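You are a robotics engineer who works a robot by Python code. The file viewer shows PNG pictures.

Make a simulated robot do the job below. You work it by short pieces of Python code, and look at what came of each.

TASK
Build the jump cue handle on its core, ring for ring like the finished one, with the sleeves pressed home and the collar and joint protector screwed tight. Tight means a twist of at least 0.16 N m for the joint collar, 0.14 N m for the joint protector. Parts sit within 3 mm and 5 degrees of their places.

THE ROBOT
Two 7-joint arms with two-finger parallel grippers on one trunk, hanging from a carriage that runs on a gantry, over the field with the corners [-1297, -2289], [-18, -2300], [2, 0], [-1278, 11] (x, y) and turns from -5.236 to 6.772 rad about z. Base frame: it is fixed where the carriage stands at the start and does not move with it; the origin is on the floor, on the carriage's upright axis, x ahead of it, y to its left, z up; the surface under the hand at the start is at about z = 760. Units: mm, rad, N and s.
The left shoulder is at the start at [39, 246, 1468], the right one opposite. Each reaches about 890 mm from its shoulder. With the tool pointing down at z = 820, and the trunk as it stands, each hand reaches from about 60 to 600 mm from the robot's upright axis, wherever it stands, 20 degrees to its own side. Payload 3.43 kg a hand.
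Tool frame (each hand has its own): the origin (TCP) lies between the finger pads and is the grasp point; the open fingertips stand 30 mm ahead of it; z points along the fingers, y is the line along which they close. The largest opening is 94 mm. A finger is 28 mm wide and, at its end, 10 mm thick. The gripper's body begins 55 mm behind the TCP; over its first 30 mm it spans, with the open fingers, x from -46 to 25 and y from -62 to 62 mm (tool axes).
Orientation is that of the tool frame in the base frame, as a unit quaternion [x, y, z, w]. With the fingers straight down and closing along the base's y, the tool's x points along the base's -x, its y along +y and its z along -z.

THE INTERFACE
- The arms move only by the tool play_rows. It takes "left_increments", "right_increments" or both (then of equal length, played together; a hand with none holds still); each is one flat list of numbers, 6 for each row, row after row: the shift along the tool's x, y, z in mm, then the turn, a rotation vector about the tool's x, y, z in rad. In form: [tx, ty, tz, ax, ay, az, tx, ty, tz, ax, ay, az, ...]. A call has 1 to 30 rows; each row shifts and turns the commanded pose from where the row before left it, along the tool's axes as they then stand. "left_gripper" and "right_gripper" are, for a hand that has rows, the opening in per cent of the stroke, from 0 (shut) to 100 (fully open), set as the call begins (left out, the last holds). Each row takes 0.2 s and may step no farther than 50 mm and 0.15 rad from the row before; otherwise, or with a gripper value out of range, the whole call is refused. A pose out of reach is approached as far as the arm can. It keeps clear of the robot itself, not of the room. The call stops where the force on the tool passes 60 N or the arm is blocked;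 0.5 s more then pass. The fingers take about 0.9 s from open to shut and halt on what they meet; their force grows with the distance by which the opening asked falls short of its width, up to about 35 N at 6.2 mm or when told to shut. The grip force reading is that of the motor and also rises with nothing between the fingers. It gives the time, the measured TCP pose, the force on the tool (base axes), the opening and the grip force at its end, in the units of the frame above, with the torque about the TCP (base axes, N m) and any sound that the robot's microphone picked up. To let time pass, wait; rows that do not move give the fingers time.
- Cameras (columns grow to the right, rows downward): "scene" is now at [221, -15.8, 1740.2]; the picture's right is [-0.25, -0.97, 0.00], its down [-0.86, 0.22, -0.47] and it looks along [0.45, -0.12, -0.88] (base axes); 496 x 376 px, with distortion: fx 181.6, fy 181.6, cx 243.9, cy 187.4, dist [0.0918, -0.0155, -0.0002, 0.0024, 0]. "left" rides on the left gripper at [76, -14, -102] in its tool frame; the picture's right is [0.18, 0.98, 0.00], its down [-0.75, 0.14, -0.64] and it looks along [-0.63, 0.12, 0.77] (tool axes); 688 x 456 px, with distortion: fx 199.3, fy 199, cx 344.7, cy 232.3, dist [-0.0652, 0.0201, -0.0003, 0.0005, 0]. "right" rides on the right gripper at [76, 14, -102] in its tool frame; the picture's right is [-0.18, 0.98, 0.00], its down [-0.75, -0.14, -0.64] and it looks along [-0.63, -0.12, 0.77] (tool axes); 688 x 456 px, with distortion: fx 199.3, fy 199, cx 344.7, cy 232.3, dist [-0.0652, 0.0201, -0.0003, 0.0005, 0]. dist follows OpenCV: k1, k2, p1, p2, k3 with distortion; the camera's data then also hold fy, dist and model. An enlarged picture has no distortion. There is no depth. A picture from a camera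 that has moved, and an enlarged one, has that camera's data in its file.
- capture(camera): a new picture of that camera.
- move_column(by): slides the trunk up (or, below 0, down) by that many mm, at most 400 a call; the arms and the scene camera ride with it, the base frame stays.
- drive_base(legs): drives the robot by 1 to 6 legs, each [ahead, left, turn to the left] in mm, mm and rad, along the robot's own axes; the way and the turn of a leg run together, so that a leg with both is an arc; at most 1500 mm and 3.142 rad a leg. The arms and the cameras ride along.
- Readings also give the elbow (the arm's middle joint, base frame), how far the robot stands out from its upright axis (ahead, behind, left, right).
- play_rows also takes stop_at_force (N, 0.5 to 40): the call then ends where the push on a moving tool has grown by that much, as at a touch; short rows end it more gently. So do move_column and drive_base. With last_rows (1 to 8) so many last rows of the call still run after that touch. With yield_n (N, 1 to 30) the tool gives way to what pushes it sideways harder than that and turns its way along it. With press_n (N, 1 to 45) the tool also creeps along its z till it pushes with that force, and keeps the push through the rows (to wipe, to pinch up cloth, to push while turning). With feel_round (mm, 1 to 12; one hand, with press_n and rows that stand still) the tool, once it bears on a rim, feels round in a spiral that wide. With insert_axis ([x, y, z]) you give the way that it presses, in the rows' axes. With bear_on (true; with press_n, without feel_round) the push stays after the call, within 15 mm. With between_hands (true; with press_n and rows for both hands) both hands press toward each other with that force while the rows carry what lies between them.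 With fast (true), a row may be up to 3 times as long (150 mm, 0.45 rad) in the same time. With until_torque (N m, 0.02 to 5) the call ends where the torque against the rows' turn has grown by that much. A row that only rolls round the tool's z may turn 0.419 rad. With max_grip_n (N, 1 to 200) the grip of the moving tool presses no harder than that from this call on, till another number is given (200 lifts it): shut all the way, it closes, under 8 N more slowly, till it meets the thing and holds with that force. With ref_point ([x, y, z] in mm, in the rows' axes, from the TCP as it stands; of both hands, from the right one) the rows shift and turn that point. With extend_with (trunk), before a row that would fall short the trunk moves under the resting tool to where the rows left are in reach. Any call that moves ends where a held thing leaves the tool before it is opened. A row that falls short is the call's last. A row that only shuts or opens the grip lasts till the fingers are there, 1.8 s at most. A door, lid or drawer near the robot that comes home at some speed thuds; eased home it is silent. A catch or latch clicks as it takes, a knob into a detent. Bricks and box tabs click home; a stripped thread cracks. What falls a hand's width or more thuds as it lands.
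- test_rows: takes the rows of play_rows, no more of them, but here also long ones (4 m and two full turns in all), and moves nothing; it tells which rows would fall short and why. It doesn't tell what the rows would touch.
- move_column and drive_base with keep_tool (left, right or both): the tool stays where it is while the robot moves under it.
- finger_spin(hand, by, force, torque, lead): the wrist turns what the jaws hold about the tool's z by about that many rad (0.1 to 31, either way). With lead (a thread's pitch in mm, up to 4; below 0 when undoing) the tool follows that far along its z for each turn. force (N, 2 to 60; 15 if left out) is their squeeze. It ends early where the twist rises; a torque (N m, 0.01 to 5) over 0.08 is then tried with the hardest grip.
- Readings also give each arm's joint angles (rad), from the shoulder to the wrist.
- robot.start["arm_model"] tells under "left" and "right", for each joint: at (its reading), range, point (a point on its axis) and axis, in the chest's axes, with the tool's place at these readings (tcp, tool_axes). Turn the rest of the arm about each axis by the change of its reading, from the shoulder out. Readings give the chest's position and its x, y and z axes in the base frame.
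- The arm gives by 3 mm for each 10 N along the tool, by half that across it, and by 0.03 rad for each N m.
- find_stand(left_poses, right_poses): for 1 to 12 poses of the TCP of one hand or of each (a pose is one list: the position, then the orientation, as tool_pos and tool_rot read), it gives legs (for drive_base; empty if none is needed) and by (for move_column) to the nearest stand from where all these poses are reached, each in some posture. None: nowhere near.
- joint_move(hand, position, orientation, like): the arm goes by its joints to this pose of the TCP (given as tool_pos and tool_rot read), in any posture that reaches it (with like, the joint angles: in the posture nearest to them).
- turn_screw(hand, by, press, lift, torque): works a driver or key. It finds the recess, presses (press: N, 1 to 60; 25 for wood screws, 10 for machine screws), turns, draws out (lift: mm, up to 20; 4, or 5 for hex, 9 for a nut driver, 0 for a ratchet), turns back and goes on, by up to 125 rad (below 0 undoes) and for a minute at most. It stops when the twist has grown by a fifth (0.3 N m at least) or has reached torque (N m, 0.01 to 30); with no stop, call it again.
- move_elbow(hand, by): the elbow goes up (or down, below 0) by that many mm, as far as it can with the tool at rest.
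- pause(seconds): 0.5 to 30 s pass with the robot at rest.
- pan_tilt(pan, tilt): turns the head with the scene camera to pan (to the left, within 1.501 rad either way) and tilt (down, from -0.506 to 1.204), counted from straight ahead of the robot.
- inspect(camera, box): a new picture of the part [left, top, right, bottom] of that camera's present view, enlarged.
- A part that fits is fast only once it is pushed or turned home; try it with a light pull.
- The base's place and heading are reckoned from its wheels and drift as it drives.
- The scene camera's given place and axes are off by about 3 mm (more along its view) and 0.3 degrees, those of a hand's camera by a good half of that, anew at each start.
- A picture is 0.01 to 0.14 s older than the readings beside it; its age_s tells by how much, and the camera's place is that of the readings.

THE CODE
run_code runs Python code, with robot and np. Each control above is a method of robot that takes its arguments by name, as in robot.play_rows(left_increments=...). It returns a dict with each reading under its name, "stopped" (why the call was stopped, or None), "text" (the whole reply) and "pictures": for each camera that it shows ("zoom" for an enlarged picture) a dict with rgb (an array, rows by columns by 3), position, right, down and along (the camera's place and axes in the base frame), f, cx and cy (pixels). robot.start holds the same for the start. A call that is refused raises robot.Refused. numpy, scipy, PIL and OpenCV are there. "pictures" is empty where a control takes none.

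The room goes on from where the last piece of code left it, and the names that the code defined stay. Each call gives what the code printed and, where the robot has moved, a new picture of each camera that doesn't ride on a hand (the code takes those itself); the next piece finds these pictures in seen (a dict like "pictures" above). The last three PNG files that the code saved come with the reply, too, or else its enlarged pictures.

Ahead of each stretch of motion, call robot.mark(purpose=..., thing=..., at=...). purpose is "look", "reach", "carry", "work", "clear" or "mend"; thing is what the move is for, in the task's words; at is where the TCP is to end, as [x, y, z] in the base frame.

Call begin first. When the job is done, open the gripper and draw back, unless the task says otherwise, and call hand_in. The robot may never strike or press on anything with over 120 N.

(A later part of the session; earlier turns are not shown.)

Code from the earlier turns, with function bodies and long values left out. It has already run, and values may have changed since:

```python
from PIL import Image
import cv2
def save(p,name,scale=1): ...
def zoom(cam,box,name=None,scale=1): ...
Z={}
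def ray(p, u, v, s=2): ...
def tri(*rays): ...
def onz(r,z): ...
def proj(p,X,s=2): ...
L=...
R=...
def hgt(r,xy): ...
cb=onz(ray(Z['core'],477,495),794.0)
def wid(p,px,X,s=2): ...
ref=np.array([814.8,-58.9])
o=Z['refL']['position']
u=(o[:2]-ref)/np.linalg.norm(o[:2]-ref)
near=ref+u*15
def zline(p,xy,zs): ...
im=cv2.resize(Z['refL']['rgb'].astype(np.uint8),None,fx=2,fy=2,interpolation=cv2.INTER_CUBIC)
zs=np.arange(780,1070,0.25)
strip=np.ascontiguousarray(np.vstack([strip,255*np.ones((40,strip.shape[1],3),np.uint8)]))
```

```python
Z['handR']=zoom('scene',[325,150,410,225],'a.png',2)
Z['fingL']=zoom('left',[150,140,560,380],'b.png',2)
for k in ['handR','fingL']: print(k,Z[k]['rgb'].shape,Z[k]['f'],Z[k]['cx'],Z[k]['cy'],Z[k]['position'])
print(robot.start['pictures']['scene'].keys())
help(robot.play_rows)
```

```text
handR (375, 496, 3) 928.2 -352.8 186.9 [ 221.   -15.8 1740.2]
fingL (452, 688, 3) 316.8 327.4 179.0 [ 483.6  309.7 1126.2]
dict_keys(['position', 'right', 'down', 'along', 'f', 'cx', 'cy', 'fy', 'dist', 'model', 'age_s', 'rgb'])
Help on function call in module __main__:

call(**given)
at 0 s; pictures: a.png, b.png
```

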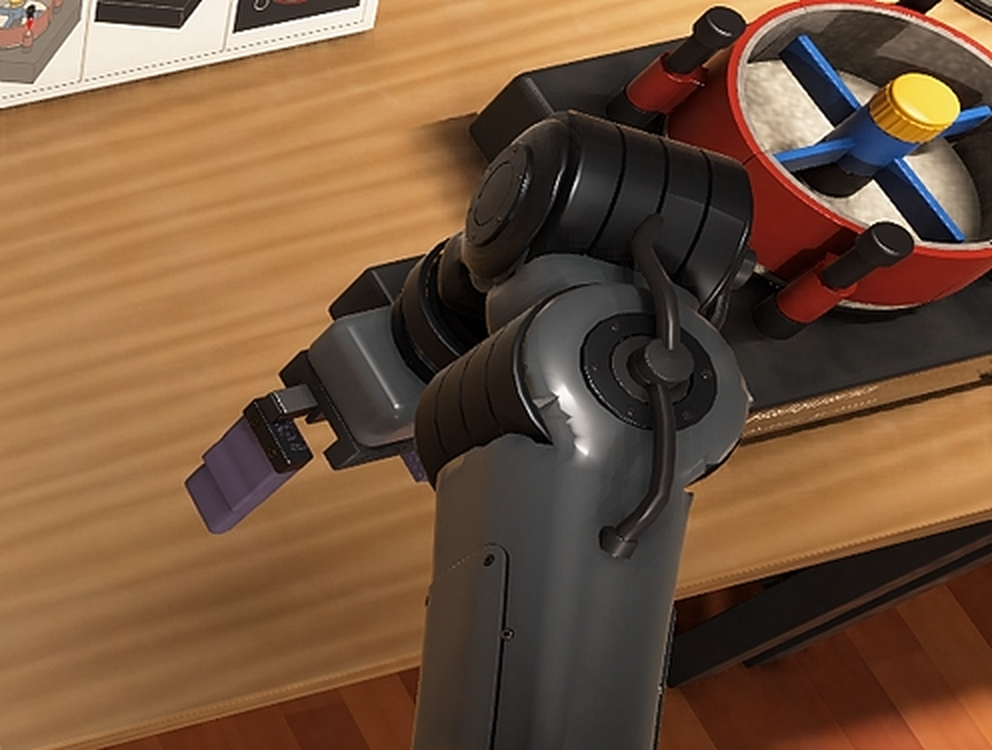

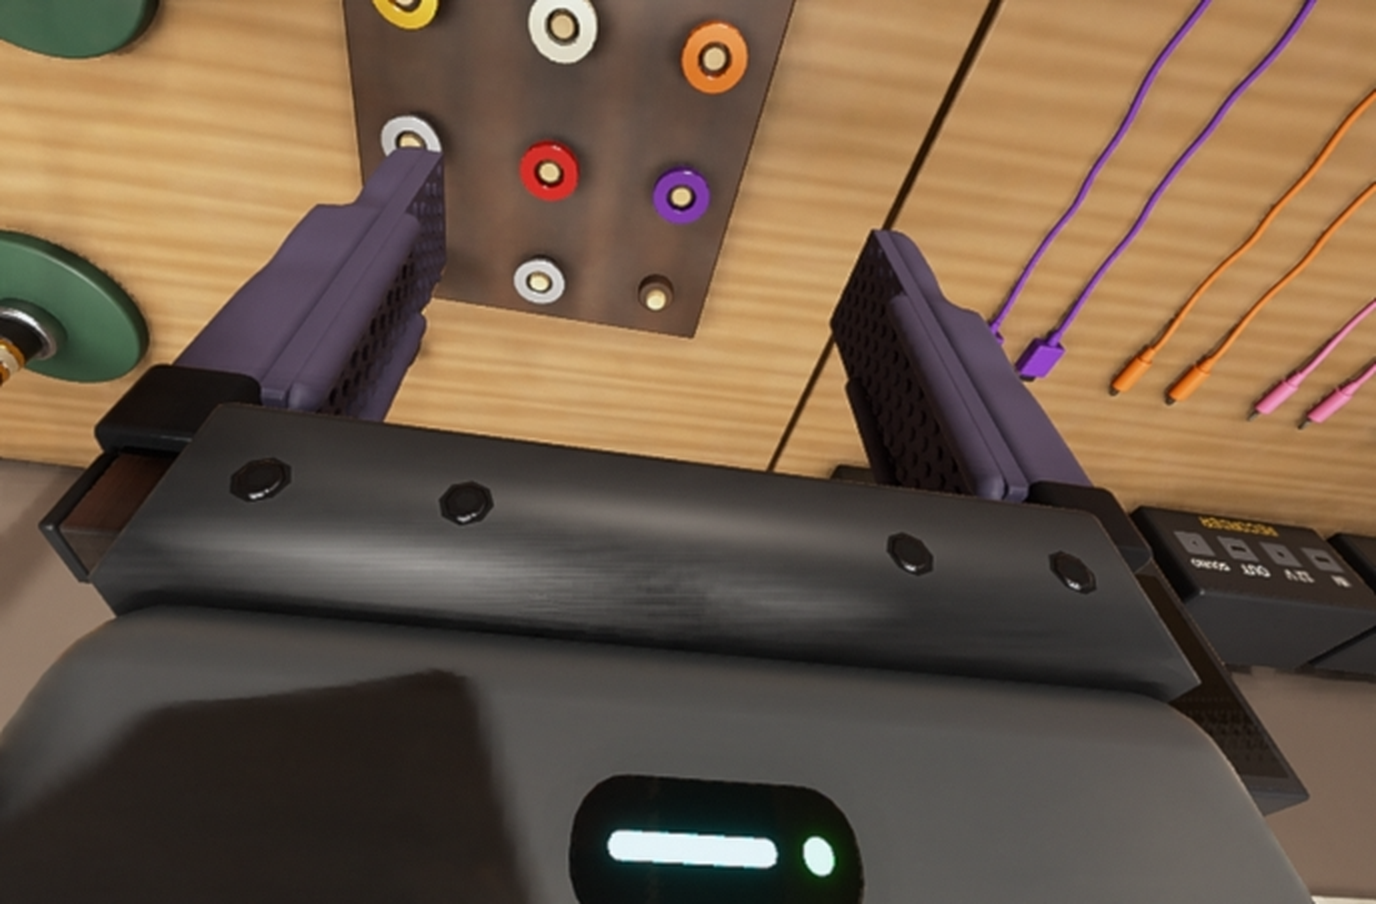

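```python
from scipy.spatial.transform import Rotation as Rot, Slerp
from scipy.optimize import least_squares
AM=robot.start['arm_model']
def fk(h,q,chest=np.array([-0.5,0.3,1468.8]),full=False):
    m=AM[h]; Rm=np.eye(3); t=np.zeros(3); pts=[]
    for i in range(7):
        a=np.array(m['axis'][i]);a/=np.linalg.norm(a); p=np.array(m['point'][i])
        pts.append(Rm@p+t+chest)
        Ri=Rot.from_rotvec(a*(q[i]-m['at'][i])).as_matrix()
        t=Rm@(p-Ri@p)+t; Rm=Rm@Ri
    P=Rm@np.array(m['tcp'])+t+chest; Rt=Rm@np.array(m['tool_axes']).T
    return (P,Rt,np.array(pts)) if full else (P,Rt)
def ik(h,P,Rt,q0,chest=np.array([-0.5,0.3,1468.8]),w=0.5):
    rg=np.array(AM[h]['range']); lo=rg[:,0]+0.03; hi=rg[:,1]-0.03
    def f(q):
        p,r=fk(h,q,chest); return np.r_[p-P,300*Rot.from_matrix(r@Rt.T).as_rotvec(),w*(q-q0)]
    s=least_squares(f,np.clip(q0,lo+1e-3,hi-1e-3),bounds=(lo,hi))
    return s.x,np.linalg.norm(s.fun[:6])
def ori(az,tilt,top):
    # fingers point toward azimuth az (deg), tilted from straight down by tilt (deg); top: camera above
    a=np.radians(az);t=np.radians(tilt); hdir=np.array([np.cos(a),np.sin(a),0])
    z=hdir*np.sin(t)+np.array([0,0,-1])*np.cos(t)
    x=(hdir*np.cos(t)+np.array([0,0,1])*np.sin(t))*(1 if top else -1)
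    return np.column_stack([x,np.cross(z,x),z])
qL0=np.array(robot.start['left_joint angles']); qR0=np.array(robot.start['right_joint angles'])
np.set_printoptions(precision=2)
for top in (False,True):
  for az in (0,-20,-40,-60,-80):
    Rt=ori(az,45,top); q=qL0.copy()
    if top: q[6]=2.0
    print('top',top,'az',az)
    for P in ([490,354,800],[715,204,820],[570,19,1090],[570,19,815]):
        q,e=ik('left',np.array(P,float),Rt,q); print('   ',P,q,round(e,1),fk('left',q,full=True)[2][3].round())
```

```text
top False az 0
    [490, 354, 800] [ 0.    0.    0.39  1.08 -0.29 -0.32 -0.19] 0.0 [  69.  259. 1130.]
    [715, 204, 820] [ 0.77  0.02 -1.07  0.18  0.   -0.14  1.07] 45.0 [ 285.  228. 1235.]
    [570, 19, 1090] [ 0.62  0.32 -1.1   1.66  0.04 -1.31  1.08] 0.0 [ 242.  325. 1207.]
    [570, 19, 815] [ 0.58 -0.09 -1.4   0.5   0.26 -0.53  1.26] 0.0 [ 226.  186. 1191.]
top False az -20
    [490, 354, 800] [ 0.11  0.08  0.56  0.91 -0.66 -0.4  -0.45] 0.0 [ 102.  289. 1137.]
    [715, 204, 820] [ 0.79 -0.09  1.32  0.18 -0.   -0.31 -1.57] 49.2 [ 287.  246. 1236.]
    [570, 19, 1090] [ 1.25 -0.37 -1.72  0.06 -0.8  -0.08  1.68] 174.1 [ 327.   95. 1368.]
    [570, 19, 815] [ 0.78  0.05 -1.96  0.65  0.09 -0.37  1.67] 0.0 [ 271.  233. 1220.]
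top False az -40
    [490, 354, 800] [ 0.31  0.17  0.79  0.55 -0.87 -0.61 -0.88] 0.0 [ 161.  327. 1161.]
    [715, 204, 820] [ 0.81 -0.04  1.26  0.18 -0.   -0.57 -1.75] 65.0 [ 291.  262. 1241.]
    [570, 19, 1090] [ 1.21 -0.14 -0.95  0.06 -0.93 -0.05  0.64] 157.7 [ 356.  174. 1368.]
    [570, 19, 815] [ 0.66 -0.17 -0.12  0.06 -0.31 -0.03 -0.4 ] 10.7 [ 268.  187. 1224.]
top False az -60
    [490, 354, 800] [ 0.52  0.2   1.25  0.29 -0.45 -1.1  -1.8 ] 0.0 [ 211.  344. 1191.]
    [715, 204, 820] [ 0.82 -0.01  1.14  0.18 -0.   -0.79 -1.9 ] 89.0 [ 297.  272. 1248.]
    [570, 19, 1090] [ 1.18 -0.06 -0.7   0.06 -1.14 -0.07  0.17] 116.1 [ 361.  207. 1363.]
    [570, 19, 815] [ 0.76 -0.07 -1.96  0.18 -0.01  0.47  1.18] 2.0 [ 263.  193. 1218.]
top False az -80
    [490, 354, 800] [ 0.64  0.25  1.2   0.18 -0.   -1.25 -2.39] 19.1 [ 240.  358. 1217.]
    [715, 204, 820] [ 0.84  0.01  1.01  0.18 -0.   -0.99 -2.05] 117.2 [ 303.  277. 1256.]
    [570, 19, 1090] [ 0.64  0.1  -0.24  1.15 -1.44 -0.61  0.31] 0.0 [ 266.  272. 1217.]
    [570, 19, 815] [ 0.72 -0.21  0.98  0.18 -0.   -0.87 -2.03] 26.7 [ 274.  200. 1227.]
top True az 0
    [490, 354, 800] [ 0.16 -0.23  0.9   1.07 -0.39 -0.46  2.45] 0.0 [ 112.  192. 1141.]
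    [715, 204, 820] [ 0.84 -0.14  1.91  0.18  0.   -0.03  1.23] 45.0 [ 286.  228. 1235.]
    [570, 19, 1090] [ 1.25 -0.37  1.76  0.06  0.76  0.37  1.66] 177.6 [ 348.  152. 1360.]
    [570, 19, 815] [ 0.63 -0.37  1.82  0.06 -0.25  0.25  1.27] 8.0 [ 226.  152. 1200.]
top True az -20
    [490, 354, 800] [ 0.26 -0.13  1.08  0.91 -0.65 -0.68  2.19] 0.0 [ 141.  230. 1145.]
    [715, 204, 820] [ 0.79 -0.09  1.32  0.18 -0.   -0.31  1.58] 49.2 [ 287.  246. 1236.]
    [570, 19, 1090] [ 1.25 -0.37  1.63  0.06  0.79  0.06  1.43] 176.2 [ 349.  153. 1364.]
    [570, 19, 815] [ 0.66 -0.31  1.82  0.06 -0.11 -0.03  1.05] 18.4 [ 236.  174. 1201.]
top True az -40
    [490, 354, 800] [ 0.39 -0.    1.25  0.68 -0.68 -0.96  1.8 ] 0.0 [ 178.  275. 1160.]
    [715, 204, 820] [ 0.81 -0.04  1.26  0.18 -0.   -0.57  1.39] 65.0 [ 291.  262. 1241.]
    [570, 19, 1090] [ 1.07 -0.11 -0.04  0.06 -0.73 -0.53  2.97] 167.5 [ 350.  209. 1334.]
    [570, 19, 815] [ 0.66 -0.17 -0.11  0.06 -0.31 -0.03  2.74] 10.7 [ 268.  187. 1224.]
top True az -60
    [490, 354, 800] [ 0.53  0.16  1.3   0.38 -0.37 -1.16  1.25] 0.0 [ 213.  329. 1188.]
    [715, 204, 820] [ 0.82 -0.01  1.14  0.18 -0.   -0.79  1.24] 89.0 [ 297.  272. 1248.]
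    [570, 19, 1090] [ 0.36 -0.37  0.31  1.43 -1.11 -1.24  2.97] 11.9 [ 180.  132. 1181.]
    [570, 19, 815] [ 0.69 -0.24  1.15  0.18 -0.01 -0.64  1.21] 2.0 [ 263.  193. 1218.]
top True az -80
    [490, 354, 800] [ 0.64  0.25  1.2   0.18 -0.   -1.25  0.75] 19.2 [ 240.  358. 1217.]
    [715, 204, 820] [ 0.84  0.01  1.01  0.18 -0.   -0.99  1.09] 117.2 [ 303.  277. 1256.]
    [570, 19, 1090] [ 1.17 -0.02 -0.48  0.06 -1.31 -0.25  2.97] 68.9 [ 362.  224. 1362.]
    [570, 19, 815] [ 0.77 -0.03 -0.89  0.17 -0.77  0.15  2.97] 45.6 [ 288.  213. 1239.]
at 0 s; pictures: none, as the robot has not moved
```

```python
def ik2(h,P,Rt,q0,chest):
    rg=np.array(AM[h]['range']); lo=rg[:,0]+0.03; hi=rg[:,1]-0.03
    mid=np.array([0.4,0.35,0,1.3,0,-0.6,0]); 
    def f(q):
        p,r=fk(h,q,chest); m=np.minimum(q-lo,hi-q)
        return np.r_[p-P,300*Rot.from_matrix(r@Rt.T).as_rotvec(),0.2*(q-q0),3*np.clip(0.6-m,0,None)]
    s=least_squares(f,np.clip(q0,lo+1e-3,hi-1e-3),bounds=(lo,hi),max_nfev=60)
    return s.x,np.linalg.norm(s.fun[:6])
for cz in (1290,):
 ch=np.array([-0.5,0.3,cz])
 for top,az in ((False,0),(False,-20),(False,-35),(True,-20),(True,-40),(True,-60)):
    Rt=ori(az,45,top); print('cz',cz,'top',top,'az',az)
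    for P in ([490,354,800],[490,204,800],[715,204,820],[570,19,1090],[570,19,815]):
        q0=np.array([0.4,0.3,0,1.3,0,-0.8,2.5 if top else 0])
        q,e=ik2('left',np.array(P,float),Rt,q0,ch); print('   ',P,q,round(e,1),fk('left',q,ch,full=True)[2][3].round())
```

```text
cz 1290 top False az 0
    [490, 354, 800] [-0.21  0.23  0.18  1.78 -0.38 -0.75  0.36] 0.0 [ -1. 329. 962.]
    [490, 204, 800] [-0.17  0.23 -0.32  1.82  0.21 -0.84  0.21] 0.0 [ 12. 313. 958.]
    [715, 204, 820] [ 0.56  0.22 -0.5   1.04 -0.1  -0.73  0.61] 0.0 [ 239.  305. 1021.]
    [570, 19, 1090] [ 0.67  0.16 -0.84  1.89  0.21 -1.69  0.64] 0.0 [ 267.  279. 1039.]
    [570, 19, 815] [ 0.47  0.21 -1.1   1.41  0.38 -1.05  0.76] 0.0 [205. 289. 996.]
cz 1290 top False az -20
    [490, 354, 800] [-0.15  0.39  0.22  1.66 -0.79 -0.55  0.43] 0.0 [ 23. 381. 978.]
    [490, 204, 800] [-0.17  0.25 -0.1   1.8  -0.42 -0.75  0.31] 0.0 [ 16. 326. 960.]
    [715, 204, 820] [ 0.58  0.22 -0.3   0.96 -0.46 -0.58  0.38] 0.0 [ 246.  311. 1027.]
    [570, 19, 1090] [ 0.48 -0.05 -0.61  1.91  0.68 -1.58 -0.37] 0.0 [ 218.  210. 1002.]
    [570, 19, 815] [ 0.33  0.22 -0.78  1.48 -0.03 -0.85  0.55] 0.0 [168. 298. 979.]
cz 1290 top False az -35
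    [490, 354, 800] [-0.07  0.69 -0.02  1.56 -0.84 -0.25  0.52] 0.0 [  52.  461. 1026.]
    [490, 204, 800] [-0.06  0.44 -0.16  1.72 -0.7  -0.57  0.47] 0.0 [ 51. 385. 980.]
    [715, 204, 820] [ 0.69  0.22 -0.22  0.75 -0.71 -0.47  0.18] 0.0 [ 273.  314. 1052.]
    [570, 19, 1090] [ 1.39  0.57 -1.35  1.86 -1.03 -0.54  2.  ] 0.1 [ 337.  404. 1243.]
    [570, 19, 815] [ 0.32  0.22 -0.62  1.45 -0.39 -0.73  0.5 ] 0.0 [169. 303. 981.]
cz 1290 top True az -20
    [490, 354, 800] [ 0.32 -0.37  1.19  1.62 -1.05 -1.16  2.63] 0.0 [153. 150. 984.]
    [490, 204, 800] [-0.13 -0.33  0.38  1.79 -0.52 -0.92  2.81] 0.0 [ 26. 148. 965.]
    [715, 204, 820] [ 0.55 -0.21  0.44  1.   -0.18 -0.83  2.54] 0.0 [ 238.  189. 1020.]
    [570, 19, 1090] [ 0.53 -0.05 -0.67  1.88  0.97 -1.59  2.56] 0.0 [ 231.  211. 1011.]
    [570, 19, 815] [ 0.06 -0.31 -0.19  1.48  0.17 -0.81  2.72] 0.0 [ 90. 136. 972.]
cz 1290 top True az -40
    [490, 354, 800] [ 0.24 -0.01  0.9   1.36 -1.44 -0.97  2.97] 10.6 [138. 266. 965.]
    [490, 204, 800] [ 0.12 -0.37  0.75  1.63 -1.16 -1.1   2.8 ] 0.1 [101. 143. 972.]
    [715, 204, 820] [ 0.68 -0.08  0.53  0.75 -0.54 -0.91  2.49] 0.0 [ 274.  237. 1044.]
    [570, 19, 1090] [ 0.44 -0.34 -0.32  1.86  0.89 -1.67  1.96] 0.0 [ 200.  126. 1016.]
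    [570, 19, 815] [ 0.13 -0.33  0.06  1.44 -0.36 -0.95  2.68] 0.0 [111. 138. 976.]
cz 1290 top True az -60
    [490, 354, 800] [ 0.26  0.41  0.36  1.04 -1.44 -0.48  2.97] 23.2 [ 145.  393. 1002.]
    [490, 204, 800] [ 0.19 -0.07  0.55  1.38 -1.44 -0.94  2.97] 16.0 [129. 239. 962.]
    [715, 204, 820] [ 0.94 -0.04  0.94  0.38 -0.12 -1.13  1.58] 0.0 [ 324.  257. 1104.]
    [570, 19, 1090] [ 0.55 -0.37 -0.18  1.73  1.04 -1.92  1.45] 0.0 [ 230.  118. 1039.]
    [570, 19, 815] [ 0.3  -0.33  0.3   1.25 -0.83 -1.08  2.66] 0.0 [163. 146. 990.]
at 0 s; pictures: none, as the robot has not moved
```

```python
def pose(r,h): return np.array(r[h+'_tool_pos'],float), Rot.from_quat(r[h+'_tool_rot']).as_matrix()
def overlay(p,pts,name,s=2,lines=None):
    im=cv2.resize(p['rgb'].astype(np.uint8),None,fx=s,fy=s,interpolation=cv2.INTER_CUBIC)
    for k,X in pts.items():
        u=proj(p,X,s); cv2.circle(im,tuple(int(round(a)) for a in u),3,(0,255,0),-1); cv2.putText(im,str(k),(int(u[0])+4,int(u[1])-4),0,0.45,(255,255,0),1)
    for L_ in (lines or []):
        u=proj(p,np.array(L_),s); cv2.polylines(im,[np.round(u*16).astype(np.int32)],False,(0,255,255),1,cv2.LINE_AA,4)
    Image.fromarray(im).save(name)
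for h,zk,nm,sg in (('left','handL','a.png',-1),('right','handR','b.png',1)):
    P,Rt=pose(robot.start,h)
    T={'cam':[76,14*sg,-102],'tip+':[14,47*sg,30],'tip-':[-14,47*sg,30],'b+':[25,50*sg,-55],'b-':[-25,50*sg,-55],'box55':[-46,20*sg,-55],'box85':[-46,20*sg,-85],'box115':[-46,20*sg,-115],'j7':[0,0,-135],'j6':[0,0,-190]}
    overlay(Z[zk],{k:P+Rt@np.array(v) for k,v in T.items()},nm)
P,Rt=pose(robot.start,'left')
T={'a':[14,47,30],'b':[-14,47,30],'c':[14,-47,30],'d':[-14,-47,30],'e':[14,47,0],'f':[14,-47,0],'g':[25,50,-55],'h':[25,-50,-55]}
overlay(Z['fingL'],{k:P+Rt@np.array(v) for k,v in T.items()},'c.png')
```

```text
at 0 s; pictures: a.png, b.png, c.png
```

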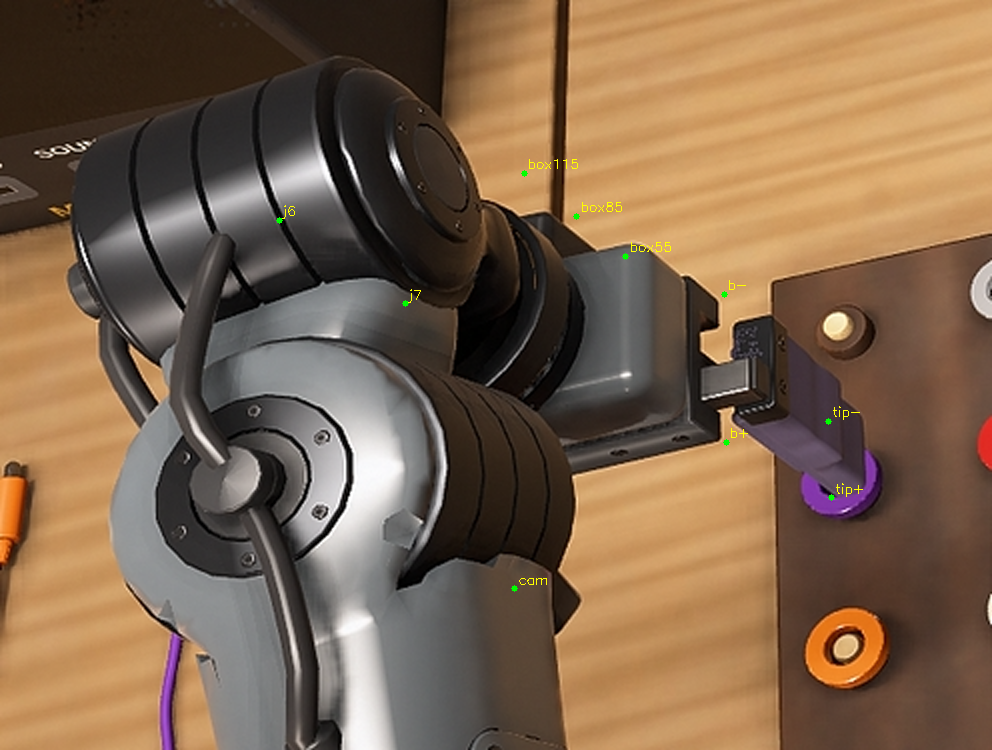

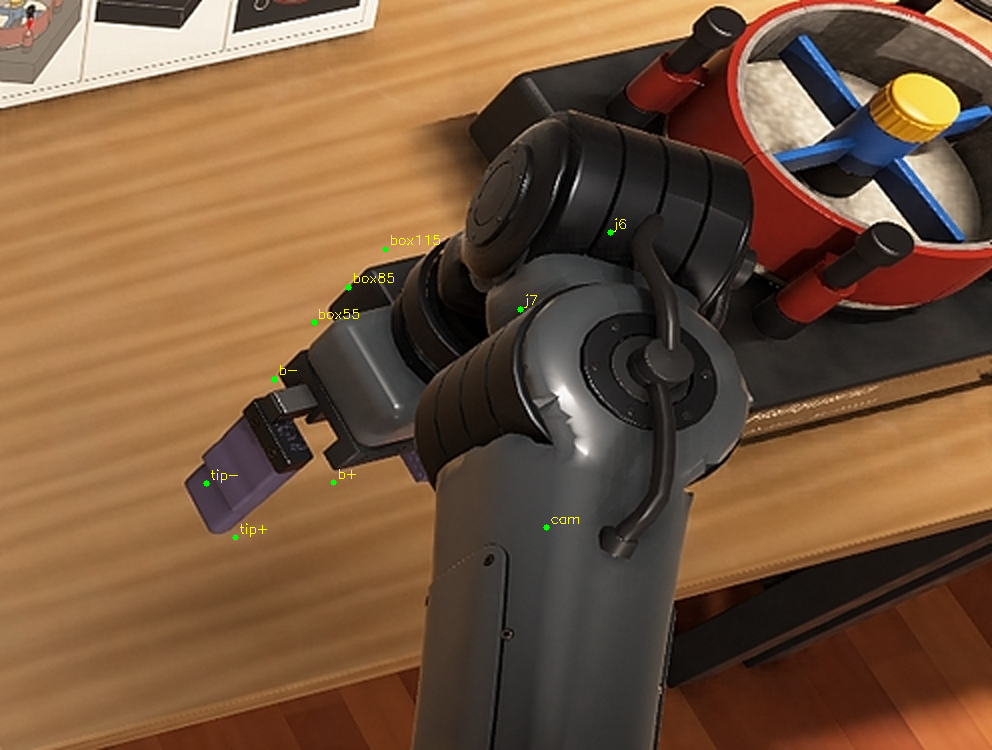

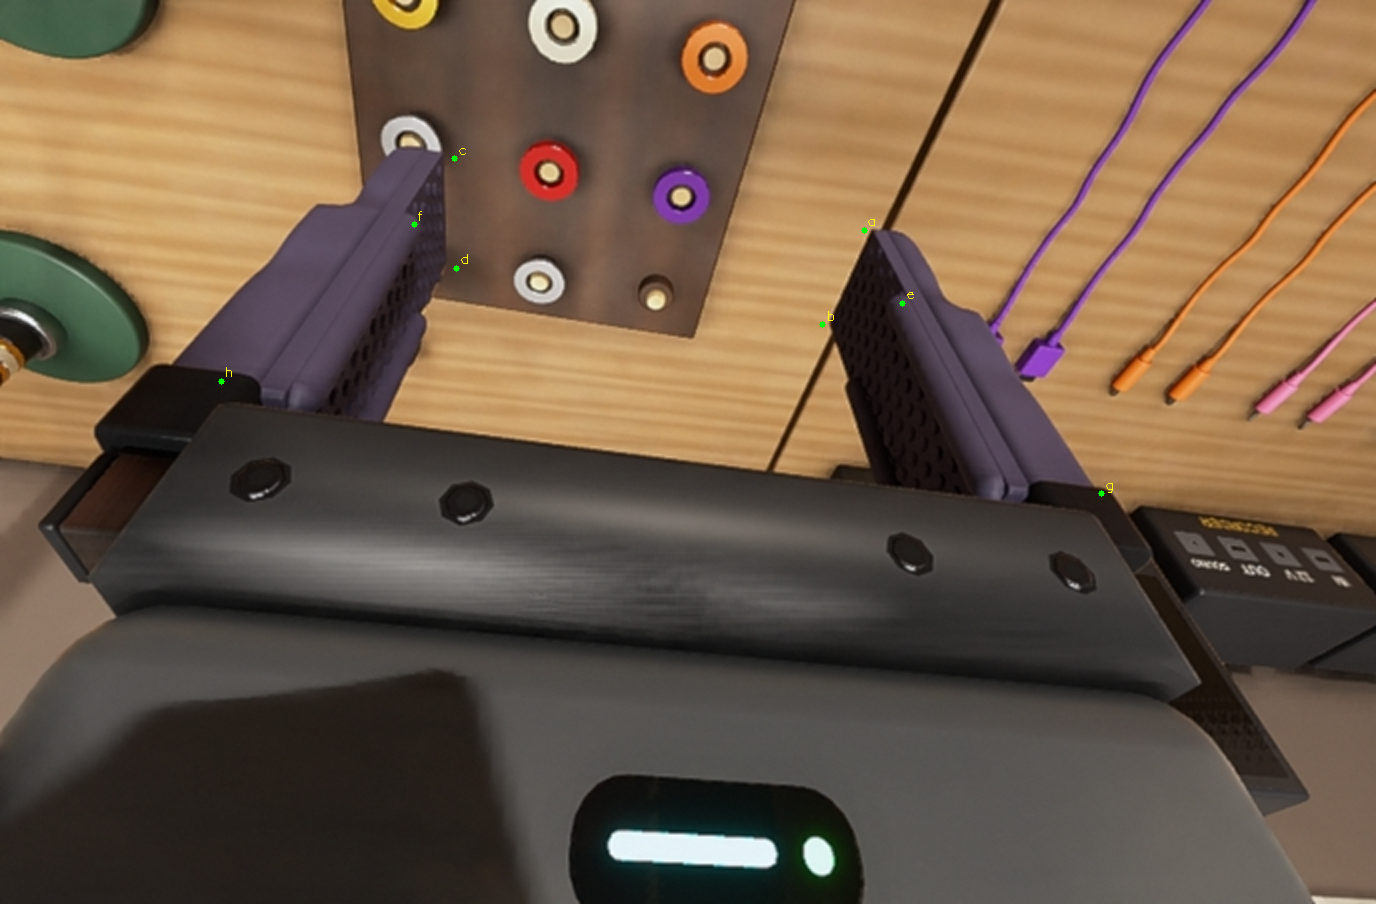

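```python
TILT=43.0
G=np.array([7.,0,24.])
def O(az,tilt=TILT): return ori(az,tilt,False)
S={'r':robot.start}
CMD={h:pose(robot.start,h) for h in ('left','right')}
def meas(h): return pose(S['r'],h)
def gpos(h,g=None):
    P,Rt=meas(h); return P+Rt@(G if g is None else g)
def dense(pts,rad):
    pts=[np.array(p,float) for p in pts]; out=[pts[0]]
    for i in range(1,len(pts)-1):
        a,b,c=pts[i-1],pts[i],pts[i+1]; r=rad[i-1] if hasattr(rad,'__len__') else rad
        la,lc=np.linalg.norm(a-b),np.linalg.norm(c-b)
        r1=min(r,la*(0.5 if i>1 else 0.98)); r2=min(r,lc*(0.5 if i<len(pts)-2 else 0.98))
        A=b+(a-b)/la*r1; C=b+(c-b)/lc*r2
        for t in np.linspace(0,1,25): out.append((1-t)**2*A+2*t*(1-t)*b+t*t*C)
    out.append(pts[-1]); out=np.array(out)
    s=np.r_[0,np.cumsum(np.linalg.norm(np.diff(out,axis=0),axis=1))]
    ss=np.linspace(0,s[-1],400)
    return np.column_stack([np.interp(ss,s+np.arange(len(s))*1e-9,out[:,k]) for k in range(3)]),s[-1]
def plan(h,pts,R1=None,g=None,rad=50,v=220,acc=450,turn=(0,1),n=None,start=None,w=0.6):
    g=G if g is None else np.array(g,float)
    P0,R0=CMD[h] if start is None else start; R1=R0 if R1 is None else R1
    D,Ln=dense([P0+R0@g]+list(pts),rad)
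    f=np.linspace(0,1,400); u=np.clip((f-turn[0])/(turn[1]-turn[0]),0,1); u=0.5*u+0.5*u*u*(3-2*u)
    rv=Rot.from_matrix(R0.T@R1).as_rotvec(); ang=np.linalg.norm(rv)
    ds=np.maximum(np.maximum(Ln/399,np.diff(u)*ang*v/w),1e-6); s=np.r_[0,np.cumsum(ds)]
    sm=(s[1:]+s[:-1])/2; vel=np.minimum(v,np.sqrt(2*acc*np.minimum(sm,s[-1]-sm)))
    t=np.r_[0,np.cumsum(ds/vel)]; N=max(int(np.ceil(t[-1]/0.2)),1,n or 0)
    ff=np.interp(np.linspace(0,t[-1],N+1),t,f); poses=[]
    for a in ff[1:]:
        Rt=R0@Rot.from_rotvec(rv*np.interp(a,f,u)).as_matrix()
        poses.append((np.array([np.interp(a,f,D[:,k]) for k in range(3)])-Rt@g,Rt))
    return poses
def torows(h,poses,start=None):
    P,Rt=CMD[h] if start is None else start; rows=[]
    for p,r in poses:
        rows+=list(Rt.T@(p-P))+list(Rot.from_matrix(Rt.T@r).as_rotvec()); P,Rt=p,r
    return [float(x) for x in rows]
def report(h):
    r=S['r']; P,Rt=meas(h); Pc,Rc=CMD[h]
    print(h,'t',r['time'],'G',gpos(h),'err',P-Pc,'mrad',1000*Rot.from_matrix(Rt@Rc.T).as_rotvec(),'F',r[h+'_force'],'gap',r[h+'_finger_gap'],r[h+'_grasp_force'],'q',np.array(r[h+'_joint angles']),'chest',r['chest position'][2],'STOP' if r['stopped'] else '',r['stopped'] or '')
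    ex=[l for l in r['text'].split('\n') if not l.startswith(('time','left_','right_','trunk','robot x','stands','chest','head'))]
    if ex: print('   |',ex)
def play(moves,grip=None,quiet=False,**kw):
    N=max(len(p) for p in moves.values()); a={}
    for h,p in moves.items():
        p=list(p)+[p[-1]]*(N-len(p)); a[h+'_increments']=torows(h,p)
    for h,x in (grip or {}).items(): a[h+'_gripper']=float(x)
    r=robot.play_rows(**a,**kw); S['r']=r
    for h,p in moves.items():
        CMD[h]=p[-1] if not (r['stopped'] or kw.get('press_n') or kw.get('yield_n')) else pose(r,h)
        if not quiet: report(h)
    return r
def test(h,poses,start=None):
    return robot.test_rows(**{h+'_increments':torows(h,poses,start)})['text']
PEG={'black':(490,279),'brassA':(490,204),'brassB':(490,354),'brassC':(565,204),'ivoryL':(565,279),'red':(640,279),'silverA':(640,204),'silverB':(715,279),'maple':(715,204),
'green':(489,-345),'silverC':(489,-195),'silverD':(564,-195),'brassD':(564,-345),'blue':(714,-270),'grey':(714,-195),'redwood':(714,-345)}
DROP=165
pL=plan('left',[[490,279,850+DROP]],O(-10)); pR=plan('right',[[564,-345,845+DROP]],O(10))
print(len(pL),len(pR)); print(test('left',pL)); print(test('right',pR))
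print(tri(ray(Z['prot'],462,352),ray(Z['refR'],1300,82)))
```

```text
9 10
every row is in reach
every row is in reach
(array([804.7 , 180.71, 776.61]), [0.4, 0.4])
at 0 s; pictures: scene
```

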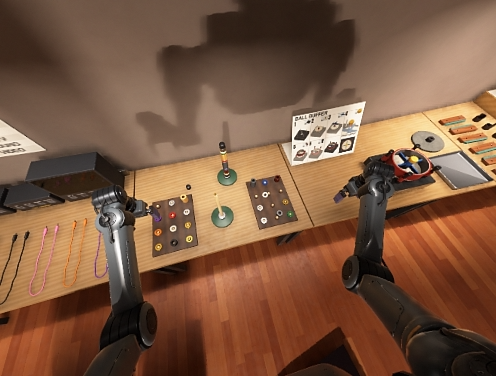

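```python
def mark(purpose,thing,poses): robot.mark(purpose=purpose,thing=thing,at=[round(float(x),1) for x in poses[-1][0]])
mark('reach','black butt ring',pL)
pL=plan('left',[[490,279,850+DROP]],O(-10),n=10)
r=play({'left':pL,'right':pR},{'left':54,'right':54})
print(r['text']); print(r['pictures'].keys())
def cap(cam,name=None,scale=1):
    p=robot.capture(camera=cam)['pictures'][cam]
    if name: save(p,name,scale)
    return p
cl=cap('left','a.png',2); cr=cap('right','b.png',2)
```

```text
left t 4.2 G [ 489.72  280.34 1017.55] err [-0.22  1.45  2.57] mrad [-2.96  2.42 -3.24] F [0.7, 0.1, -0.6] gap 50.6 0.0 q [-0.15 -0.11  0.38  1.97 -0.7  -1.03  0.16] chest 1469.3  
   | ["left joints allow a turn about the tool's z of: [4.363, -0.175]", "right joints allow a turn about the tool's z of: [0.349, -4.363]"]
right t 4.2 G [ 564.43 -344.9  1009.39] err [ 0.38  0.25 -0.63] mrad [-3.79 -1.91 -6.1 ] F [0.1, -0.7, -0.5] gap 50.3 0.0 q [ 0.13 -0.1   0.56  1.68 -0.73 -1.05  0.  ] chest 1469.3  
   | ["left joints allow a turn about the tool's z of: [4.363, -0.175]", "right joints allow a turn about the tool's z of: [0.349, -4.363]"]
time: 4.2
left_tool_pos: [478.7, 282.4, 1039.9]
left_tool_rot: [0.082, 0.927, -0.034, 0.364]
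left_force: [0.7, 0.1, -0.6]
left_torque: [-0.02, 0.02, -0.01]
left_finger_gap: 50.6
left_grasp_force: 0.0
left_joint angles: [-0.147, -0.112, 0.379, 1.974, -0.705, -1.031, 0.164]
left_elbow: [15.7, 221.2, 1129.5]
right_tool_pos: [553.3, -346.7, 1031.7]
right_tool_rot: [-0.079, 0.927, 0.029, 0.366]
right_force: [0.1, -0.7, -0.5]
right_torque: [-0.01, 0.02, -0.01]
right_finger_gap: 50.3
right_grasp_force: 0.0
right_joint angles: [0.129, -0.096, 0.559, 1.684, -0.731, -1.049, 0.0]
right_elbow: [110.2, -232.3, 1137.1]
left joints allow a turn about the tool's z of: [4.363, -0.175]
right joints allow a turn about the tool's z of: [0.349, -4.363]
trunk travel left (down, up): [-781.0, 0.0]
robot x, y, heading: [-4.7, -2.0, 0.002]
stands out: [590.0, 94.0, 378.0, 428.0]
chest position: [-0.4, 0.3, 1469.3]
chest axes: [[1.0, 0.0, 0.0001], [0.0, 1.0, -0.0001], [-0.0001, 0.0001, 1.0]]
head pan, tilt: [-0.25, 1.084]
dict_keys([])
at 4 s; pictures: scene, a.png, b.png
```

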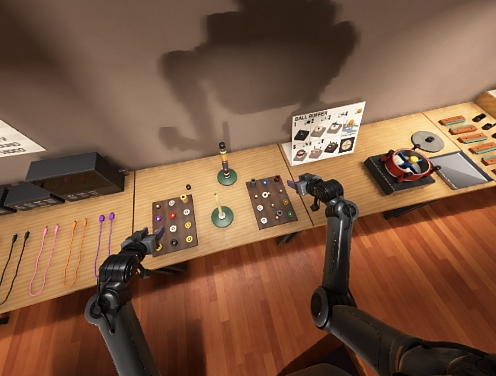

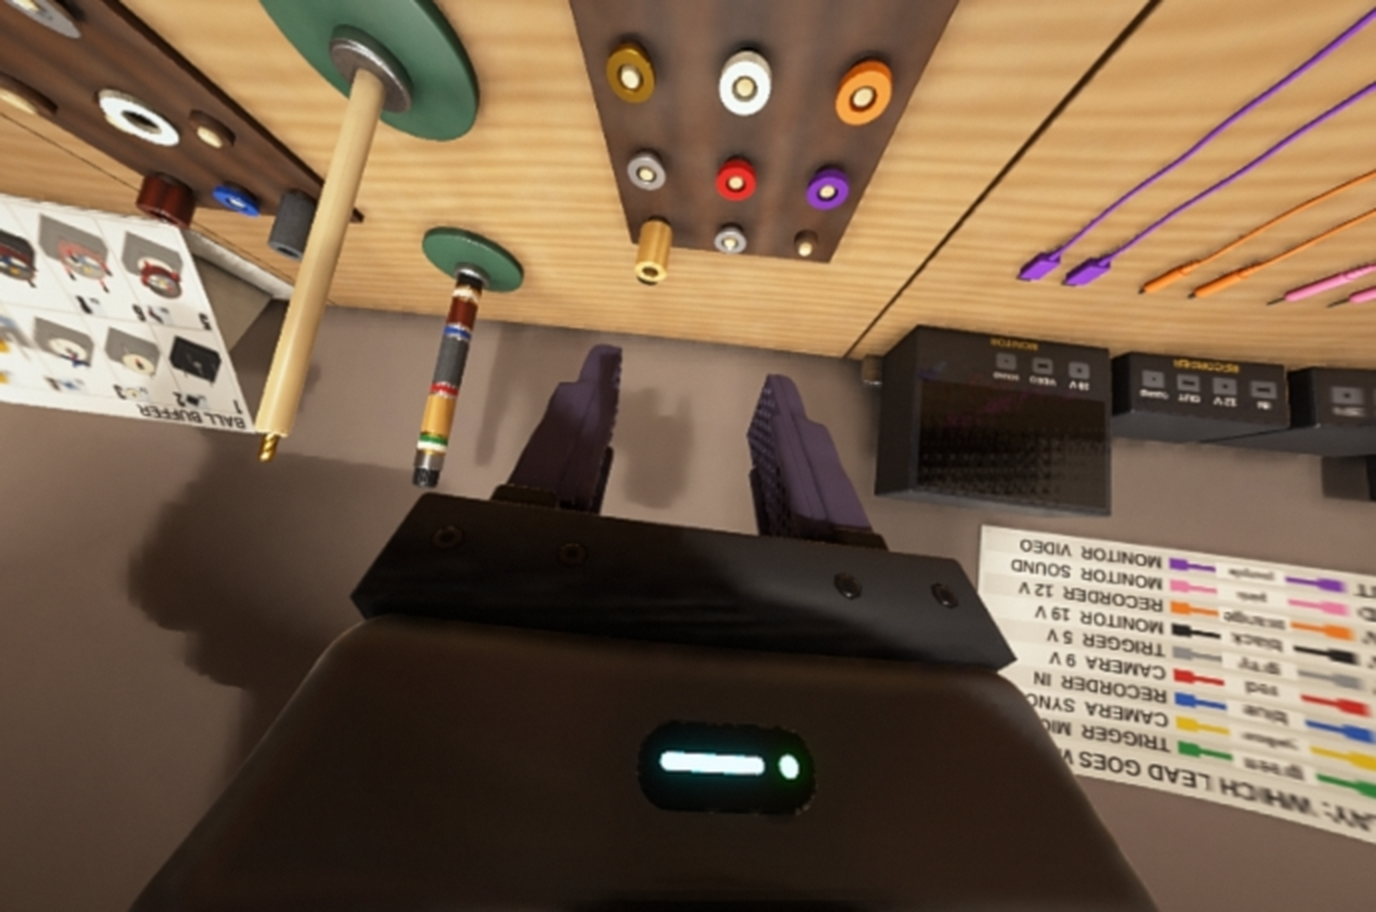

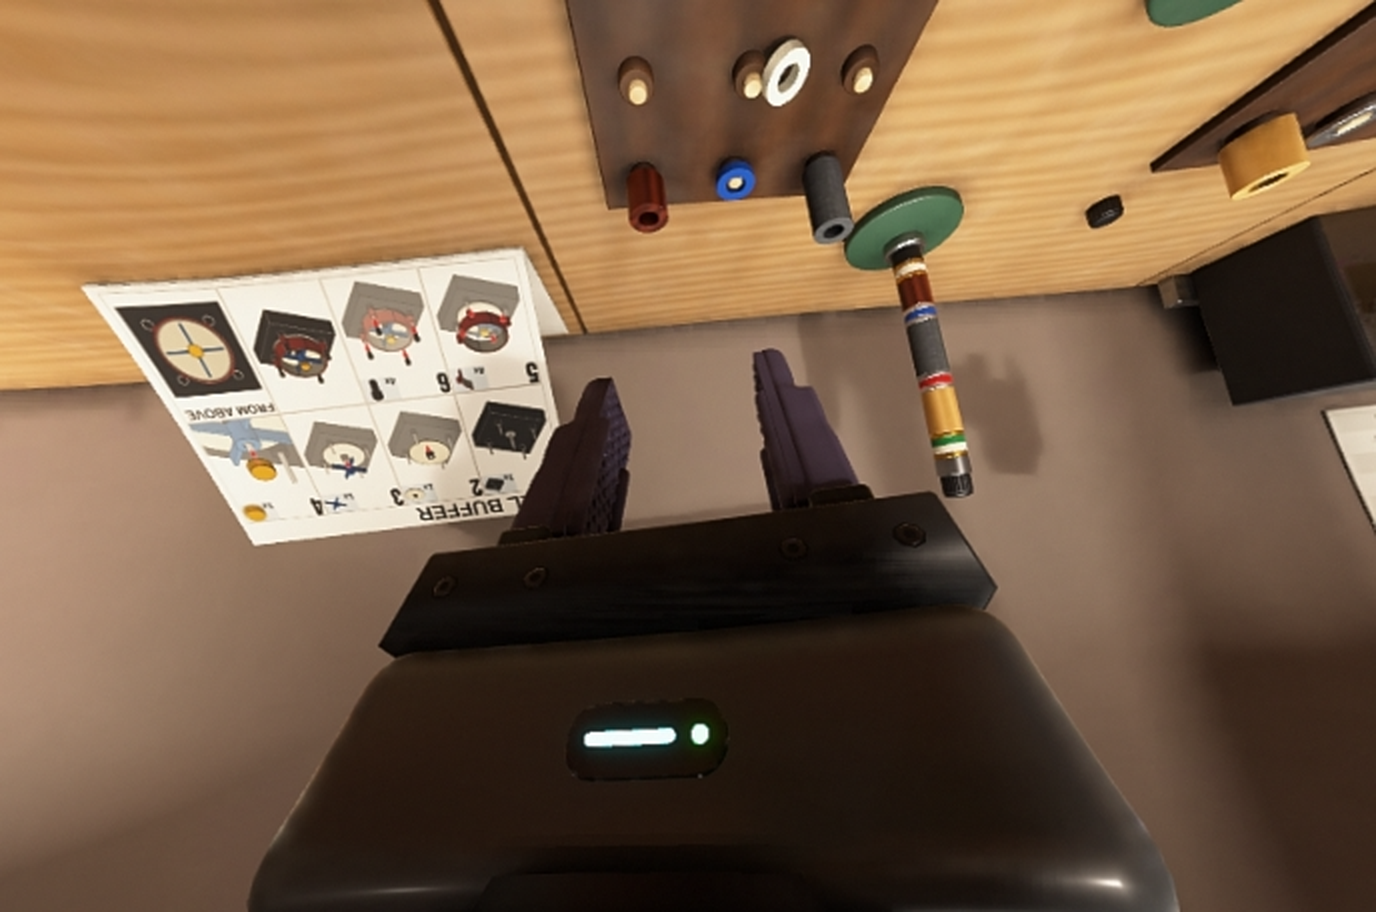

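```python
CAMS={}
def projd(p,X):
    X=np.atleast_2d(np.asarray(X,float))-np.array(p['position']); zz=X@p['along']
    x=X@p['right']/zz; y=X@p['down']/zz; k1,k2,p1,p2,k3=p['dist']; r2=x*x+y*y; c=1+k1*r2+k2*r2**2+k3*r2**3
    return np.column_stack([p['cx']+p['f']*(x*c+2*p1*x*y+p2*(r2+2*x*x)),p['cy']+p['fy']*(y*c+p1*(r2+2*y*y)+2*p2*x*y)])
def look(cam,X,half,hz=None):
    t=S['r']['time']
    if CAMS.get(cam,(None,))[0]!=t: CAMS[cam]=(t,cap(cam))
    p=CAMS[cam][1]; hz=half if hz is None else hz
    c=np.array([[a*half,b*half,d*hz] for a in(-1,1) for b in(-1,1) for d in(-1,1)])+np.array(X,float)
    u=projd(p,c); H,W=p['rgb'].shape[:2]
    box=[max(0,u[:,0].min()),max(0,u[:,1].min()),min(W,u[:,0].max()),min(H,u[:,1].max())]
    z=zoom(cam,[int(np.floor(box[0])),int(np.floor(box[1])),int(np.ceil(box[2])),int(np.ceil(box[3]))])
    z['cam']=cam; z['pose']=meas(cam) if cam!='scene' else None
    return z
def plane(p,X,e1,e2,h1,h2,k):
    a=np.arange(-h1*k,h1*k+1)/k; b=np.arange(h2*k,-h2*k-1,-1)/k
    Pn=np.array(X,float)+a[None,:,None]*e1+b[:,None,None]*e2
    u=proj(p,Pn,1).astype(np.float32)
    return cv2.remap(p['rgb'].astype(np.uint8),u[...,0],u[...,1],cv2.INTER_CUBIC)
def ticks(im,h1,h2,k,label='',step=5):
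    im=np.ascontiguousarray(im); H,W=im.shape[:2]
    for t in range(-int(max(h1,h2))//step*step,int(max(h1,h2))+1,step):
        x=int(round((t+h1)*k)); y=int(round((h2-t)*k)); l=12 if t%(2*step)==0 else 6
        cv2.line(im,(x,0),(x,l),(0,255,0),1); cv2.line(im,(x,H-l),(x,H),(0,255,0),1); cv2.line(im,(0,y),(l,y),(0,255,0),1); cv2.line(im,(W-l,y),(W,y),(0,255,0),1)
    cx,cy=int(round(h1*k)),int(round(h2*k))
    for d in range(0,max(H,W),8): 
        if d<H: im[d:d+2,cx]=(0,255,0)
        if d<W: im[cy,d:d+2]=(0,255,0)
    cv2.putText(im,label,(15,28),0,0.55,(0,255,255),1,cv2.LINE_AA); return im
def sideax(p,X):
    d=np.array(X,float)-p['position']; d[2]=0; d/=np.linalg.norm(d); return np.array([d[1],-d[0],0]),d
def side(p,X,h1=20,h2=20,k=10,label=''):
    e1,d=sideax(p,X); return ticks(plane(p,X,e1,np.array([0,0,1.]),h1,h2,k),h1,h2,k,label)
def top(p,X,h=20,k=10,label='',circ=()):
    im=ticks(plane(p,X,np.array([0,-1.,0]),np.array([1.,0,0]),h,h,k),h,h,k,label)
    for c in circ:
        for a in np.linspace(0,2*np.pi,48,endpoint=False): cv2.circle(im,(int(round((h+c*np.cos(a))*k)),int(round((h+c*np.sin(a))*k))),1,(255,0,255),-1)
    return im
def sheet(ims,name,cols=3):
    H=max(i.shape[0] for i in ims); W=max(i.shape[1] for i in ims); rows=(len(ims)+cols-1)//cols
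    o=np.zeros((rows*(H+4),min(cols,len(ims))*(W+4),3),np.uint8)
    for n,i in enumerate(ims): y,x=n//cols*(H+4),n%cols*(W+4); o[y:y+i.shape[0],x:x+i.shape[1]]=i
    Image.fromarray(o).save(name)
V={}
V['L1top']=look('left',[570,19,1053],18); V['L1foot']=look('left',[570,19,797],24,10); V['S1top']=look('scene',[570,19,1053],18); V['S1foot']=look('scene',[570,19,797],24,10)
ims=[side(V['L1top'],[570,19,1050],label='L top'),side(V['L1foot'],[570,19,810],label='L foot'),top(V['L1foot'],[570,19,794],25,8,'L foot',(21.3,)),
 side(V['S1top'],[570,19,1050],label='S top'),top(V['S1top'],[570,19,1065],20,10,'S pin',(4,)),top(V['S1foot'],[570,19,794],25,8,'S foot',(21.3,))]
sheet(ims,'a.png')
ims=[]
for k,cam in (('brassC','left'),('ivoryL','left'),('red','left'),('silverA','left'),('blue','right')):
    X=list(PEG[k])+[786]; V['1'+k]=look(cam,X,20,12); ims.append(top(V['1'+k],X,20,10,k,(5.5,16)))
V['1ivoryR']=look('right',[636,-255,780],35,15); ims.append(top(V['1ivoryR'],[636,-255,783],40,5,'ivoryR'))
sheet(ims,'b.png')
```

```text
at 4 s; pictures: a.png, b.png
```

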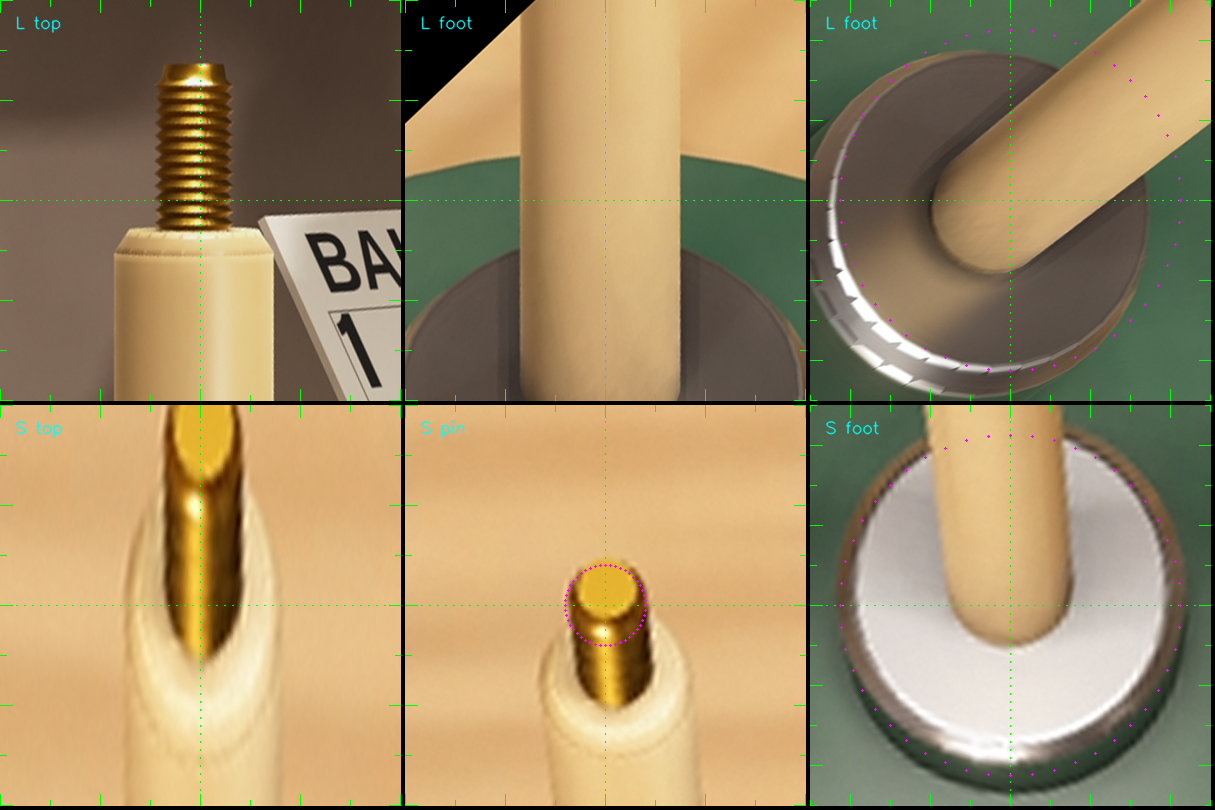

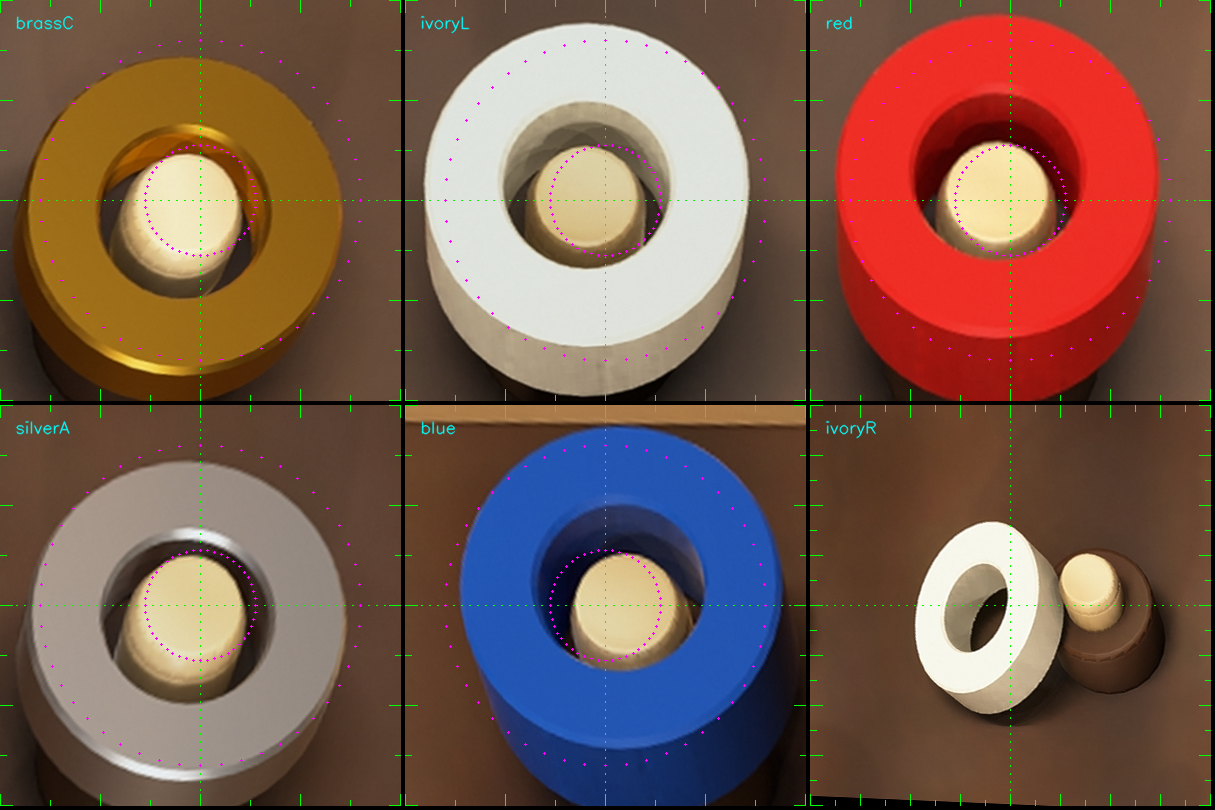

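```python
P,_=meas('left'); robot.mark(purpose='reach',thing='black butt ring',at=[float(P[0]),float(P[1]),float(P[2]-DROP)])
r=robot.move_column(by=-DROP); S['r']=r
for h in CMD: CMD[h]=(CMD[h][0]-np.array([0,0,DROP]),CMD[h][1]); report(h)
cl=cap('left','a.png',1); cr=cap('right','b.png',1)
ims=[]
for k,cam,z in (('black','left',796),('ivoryL','left',788),('brassC','left',785),('brassD','right',785),('blue','right',788),('e2','right',786)):
    X=list(PEG.get(k,(639,-270)))+[z]; V['2'+k]=look(cam,np.array(X)-[0,0,8],22,18); ims.append(side(V['2'+k],[X[0],X[1],785],25,25,8,k))
sheet(ims,'c.png')
```

```text
left t 6.8 G [490.42 280.55 852.85] err [0.48 1.65 2.87] mrad [-3.69  2.48 -1.38] F [0.0, -0.3, 0.0] gap 50.6 0.1 q [-0.15 -0.11  0.38  1.97 -0.71 -1.03  0.17] chest 1304.0  
right t 6.8 G [ 564.53 -344.55  845.59] err [0.48 0.55 0.57] mrad [-1.94 -1.75 -5.37] F [0.2, 0.2, 0.1] gap 50.3 0.1 q [ 0.13 -0.1   0.56  1.68 -0.73 -1.05  0.  ] chest 1304.0
at 7 s; pictures: scene, a.png, b.png, c.png
```

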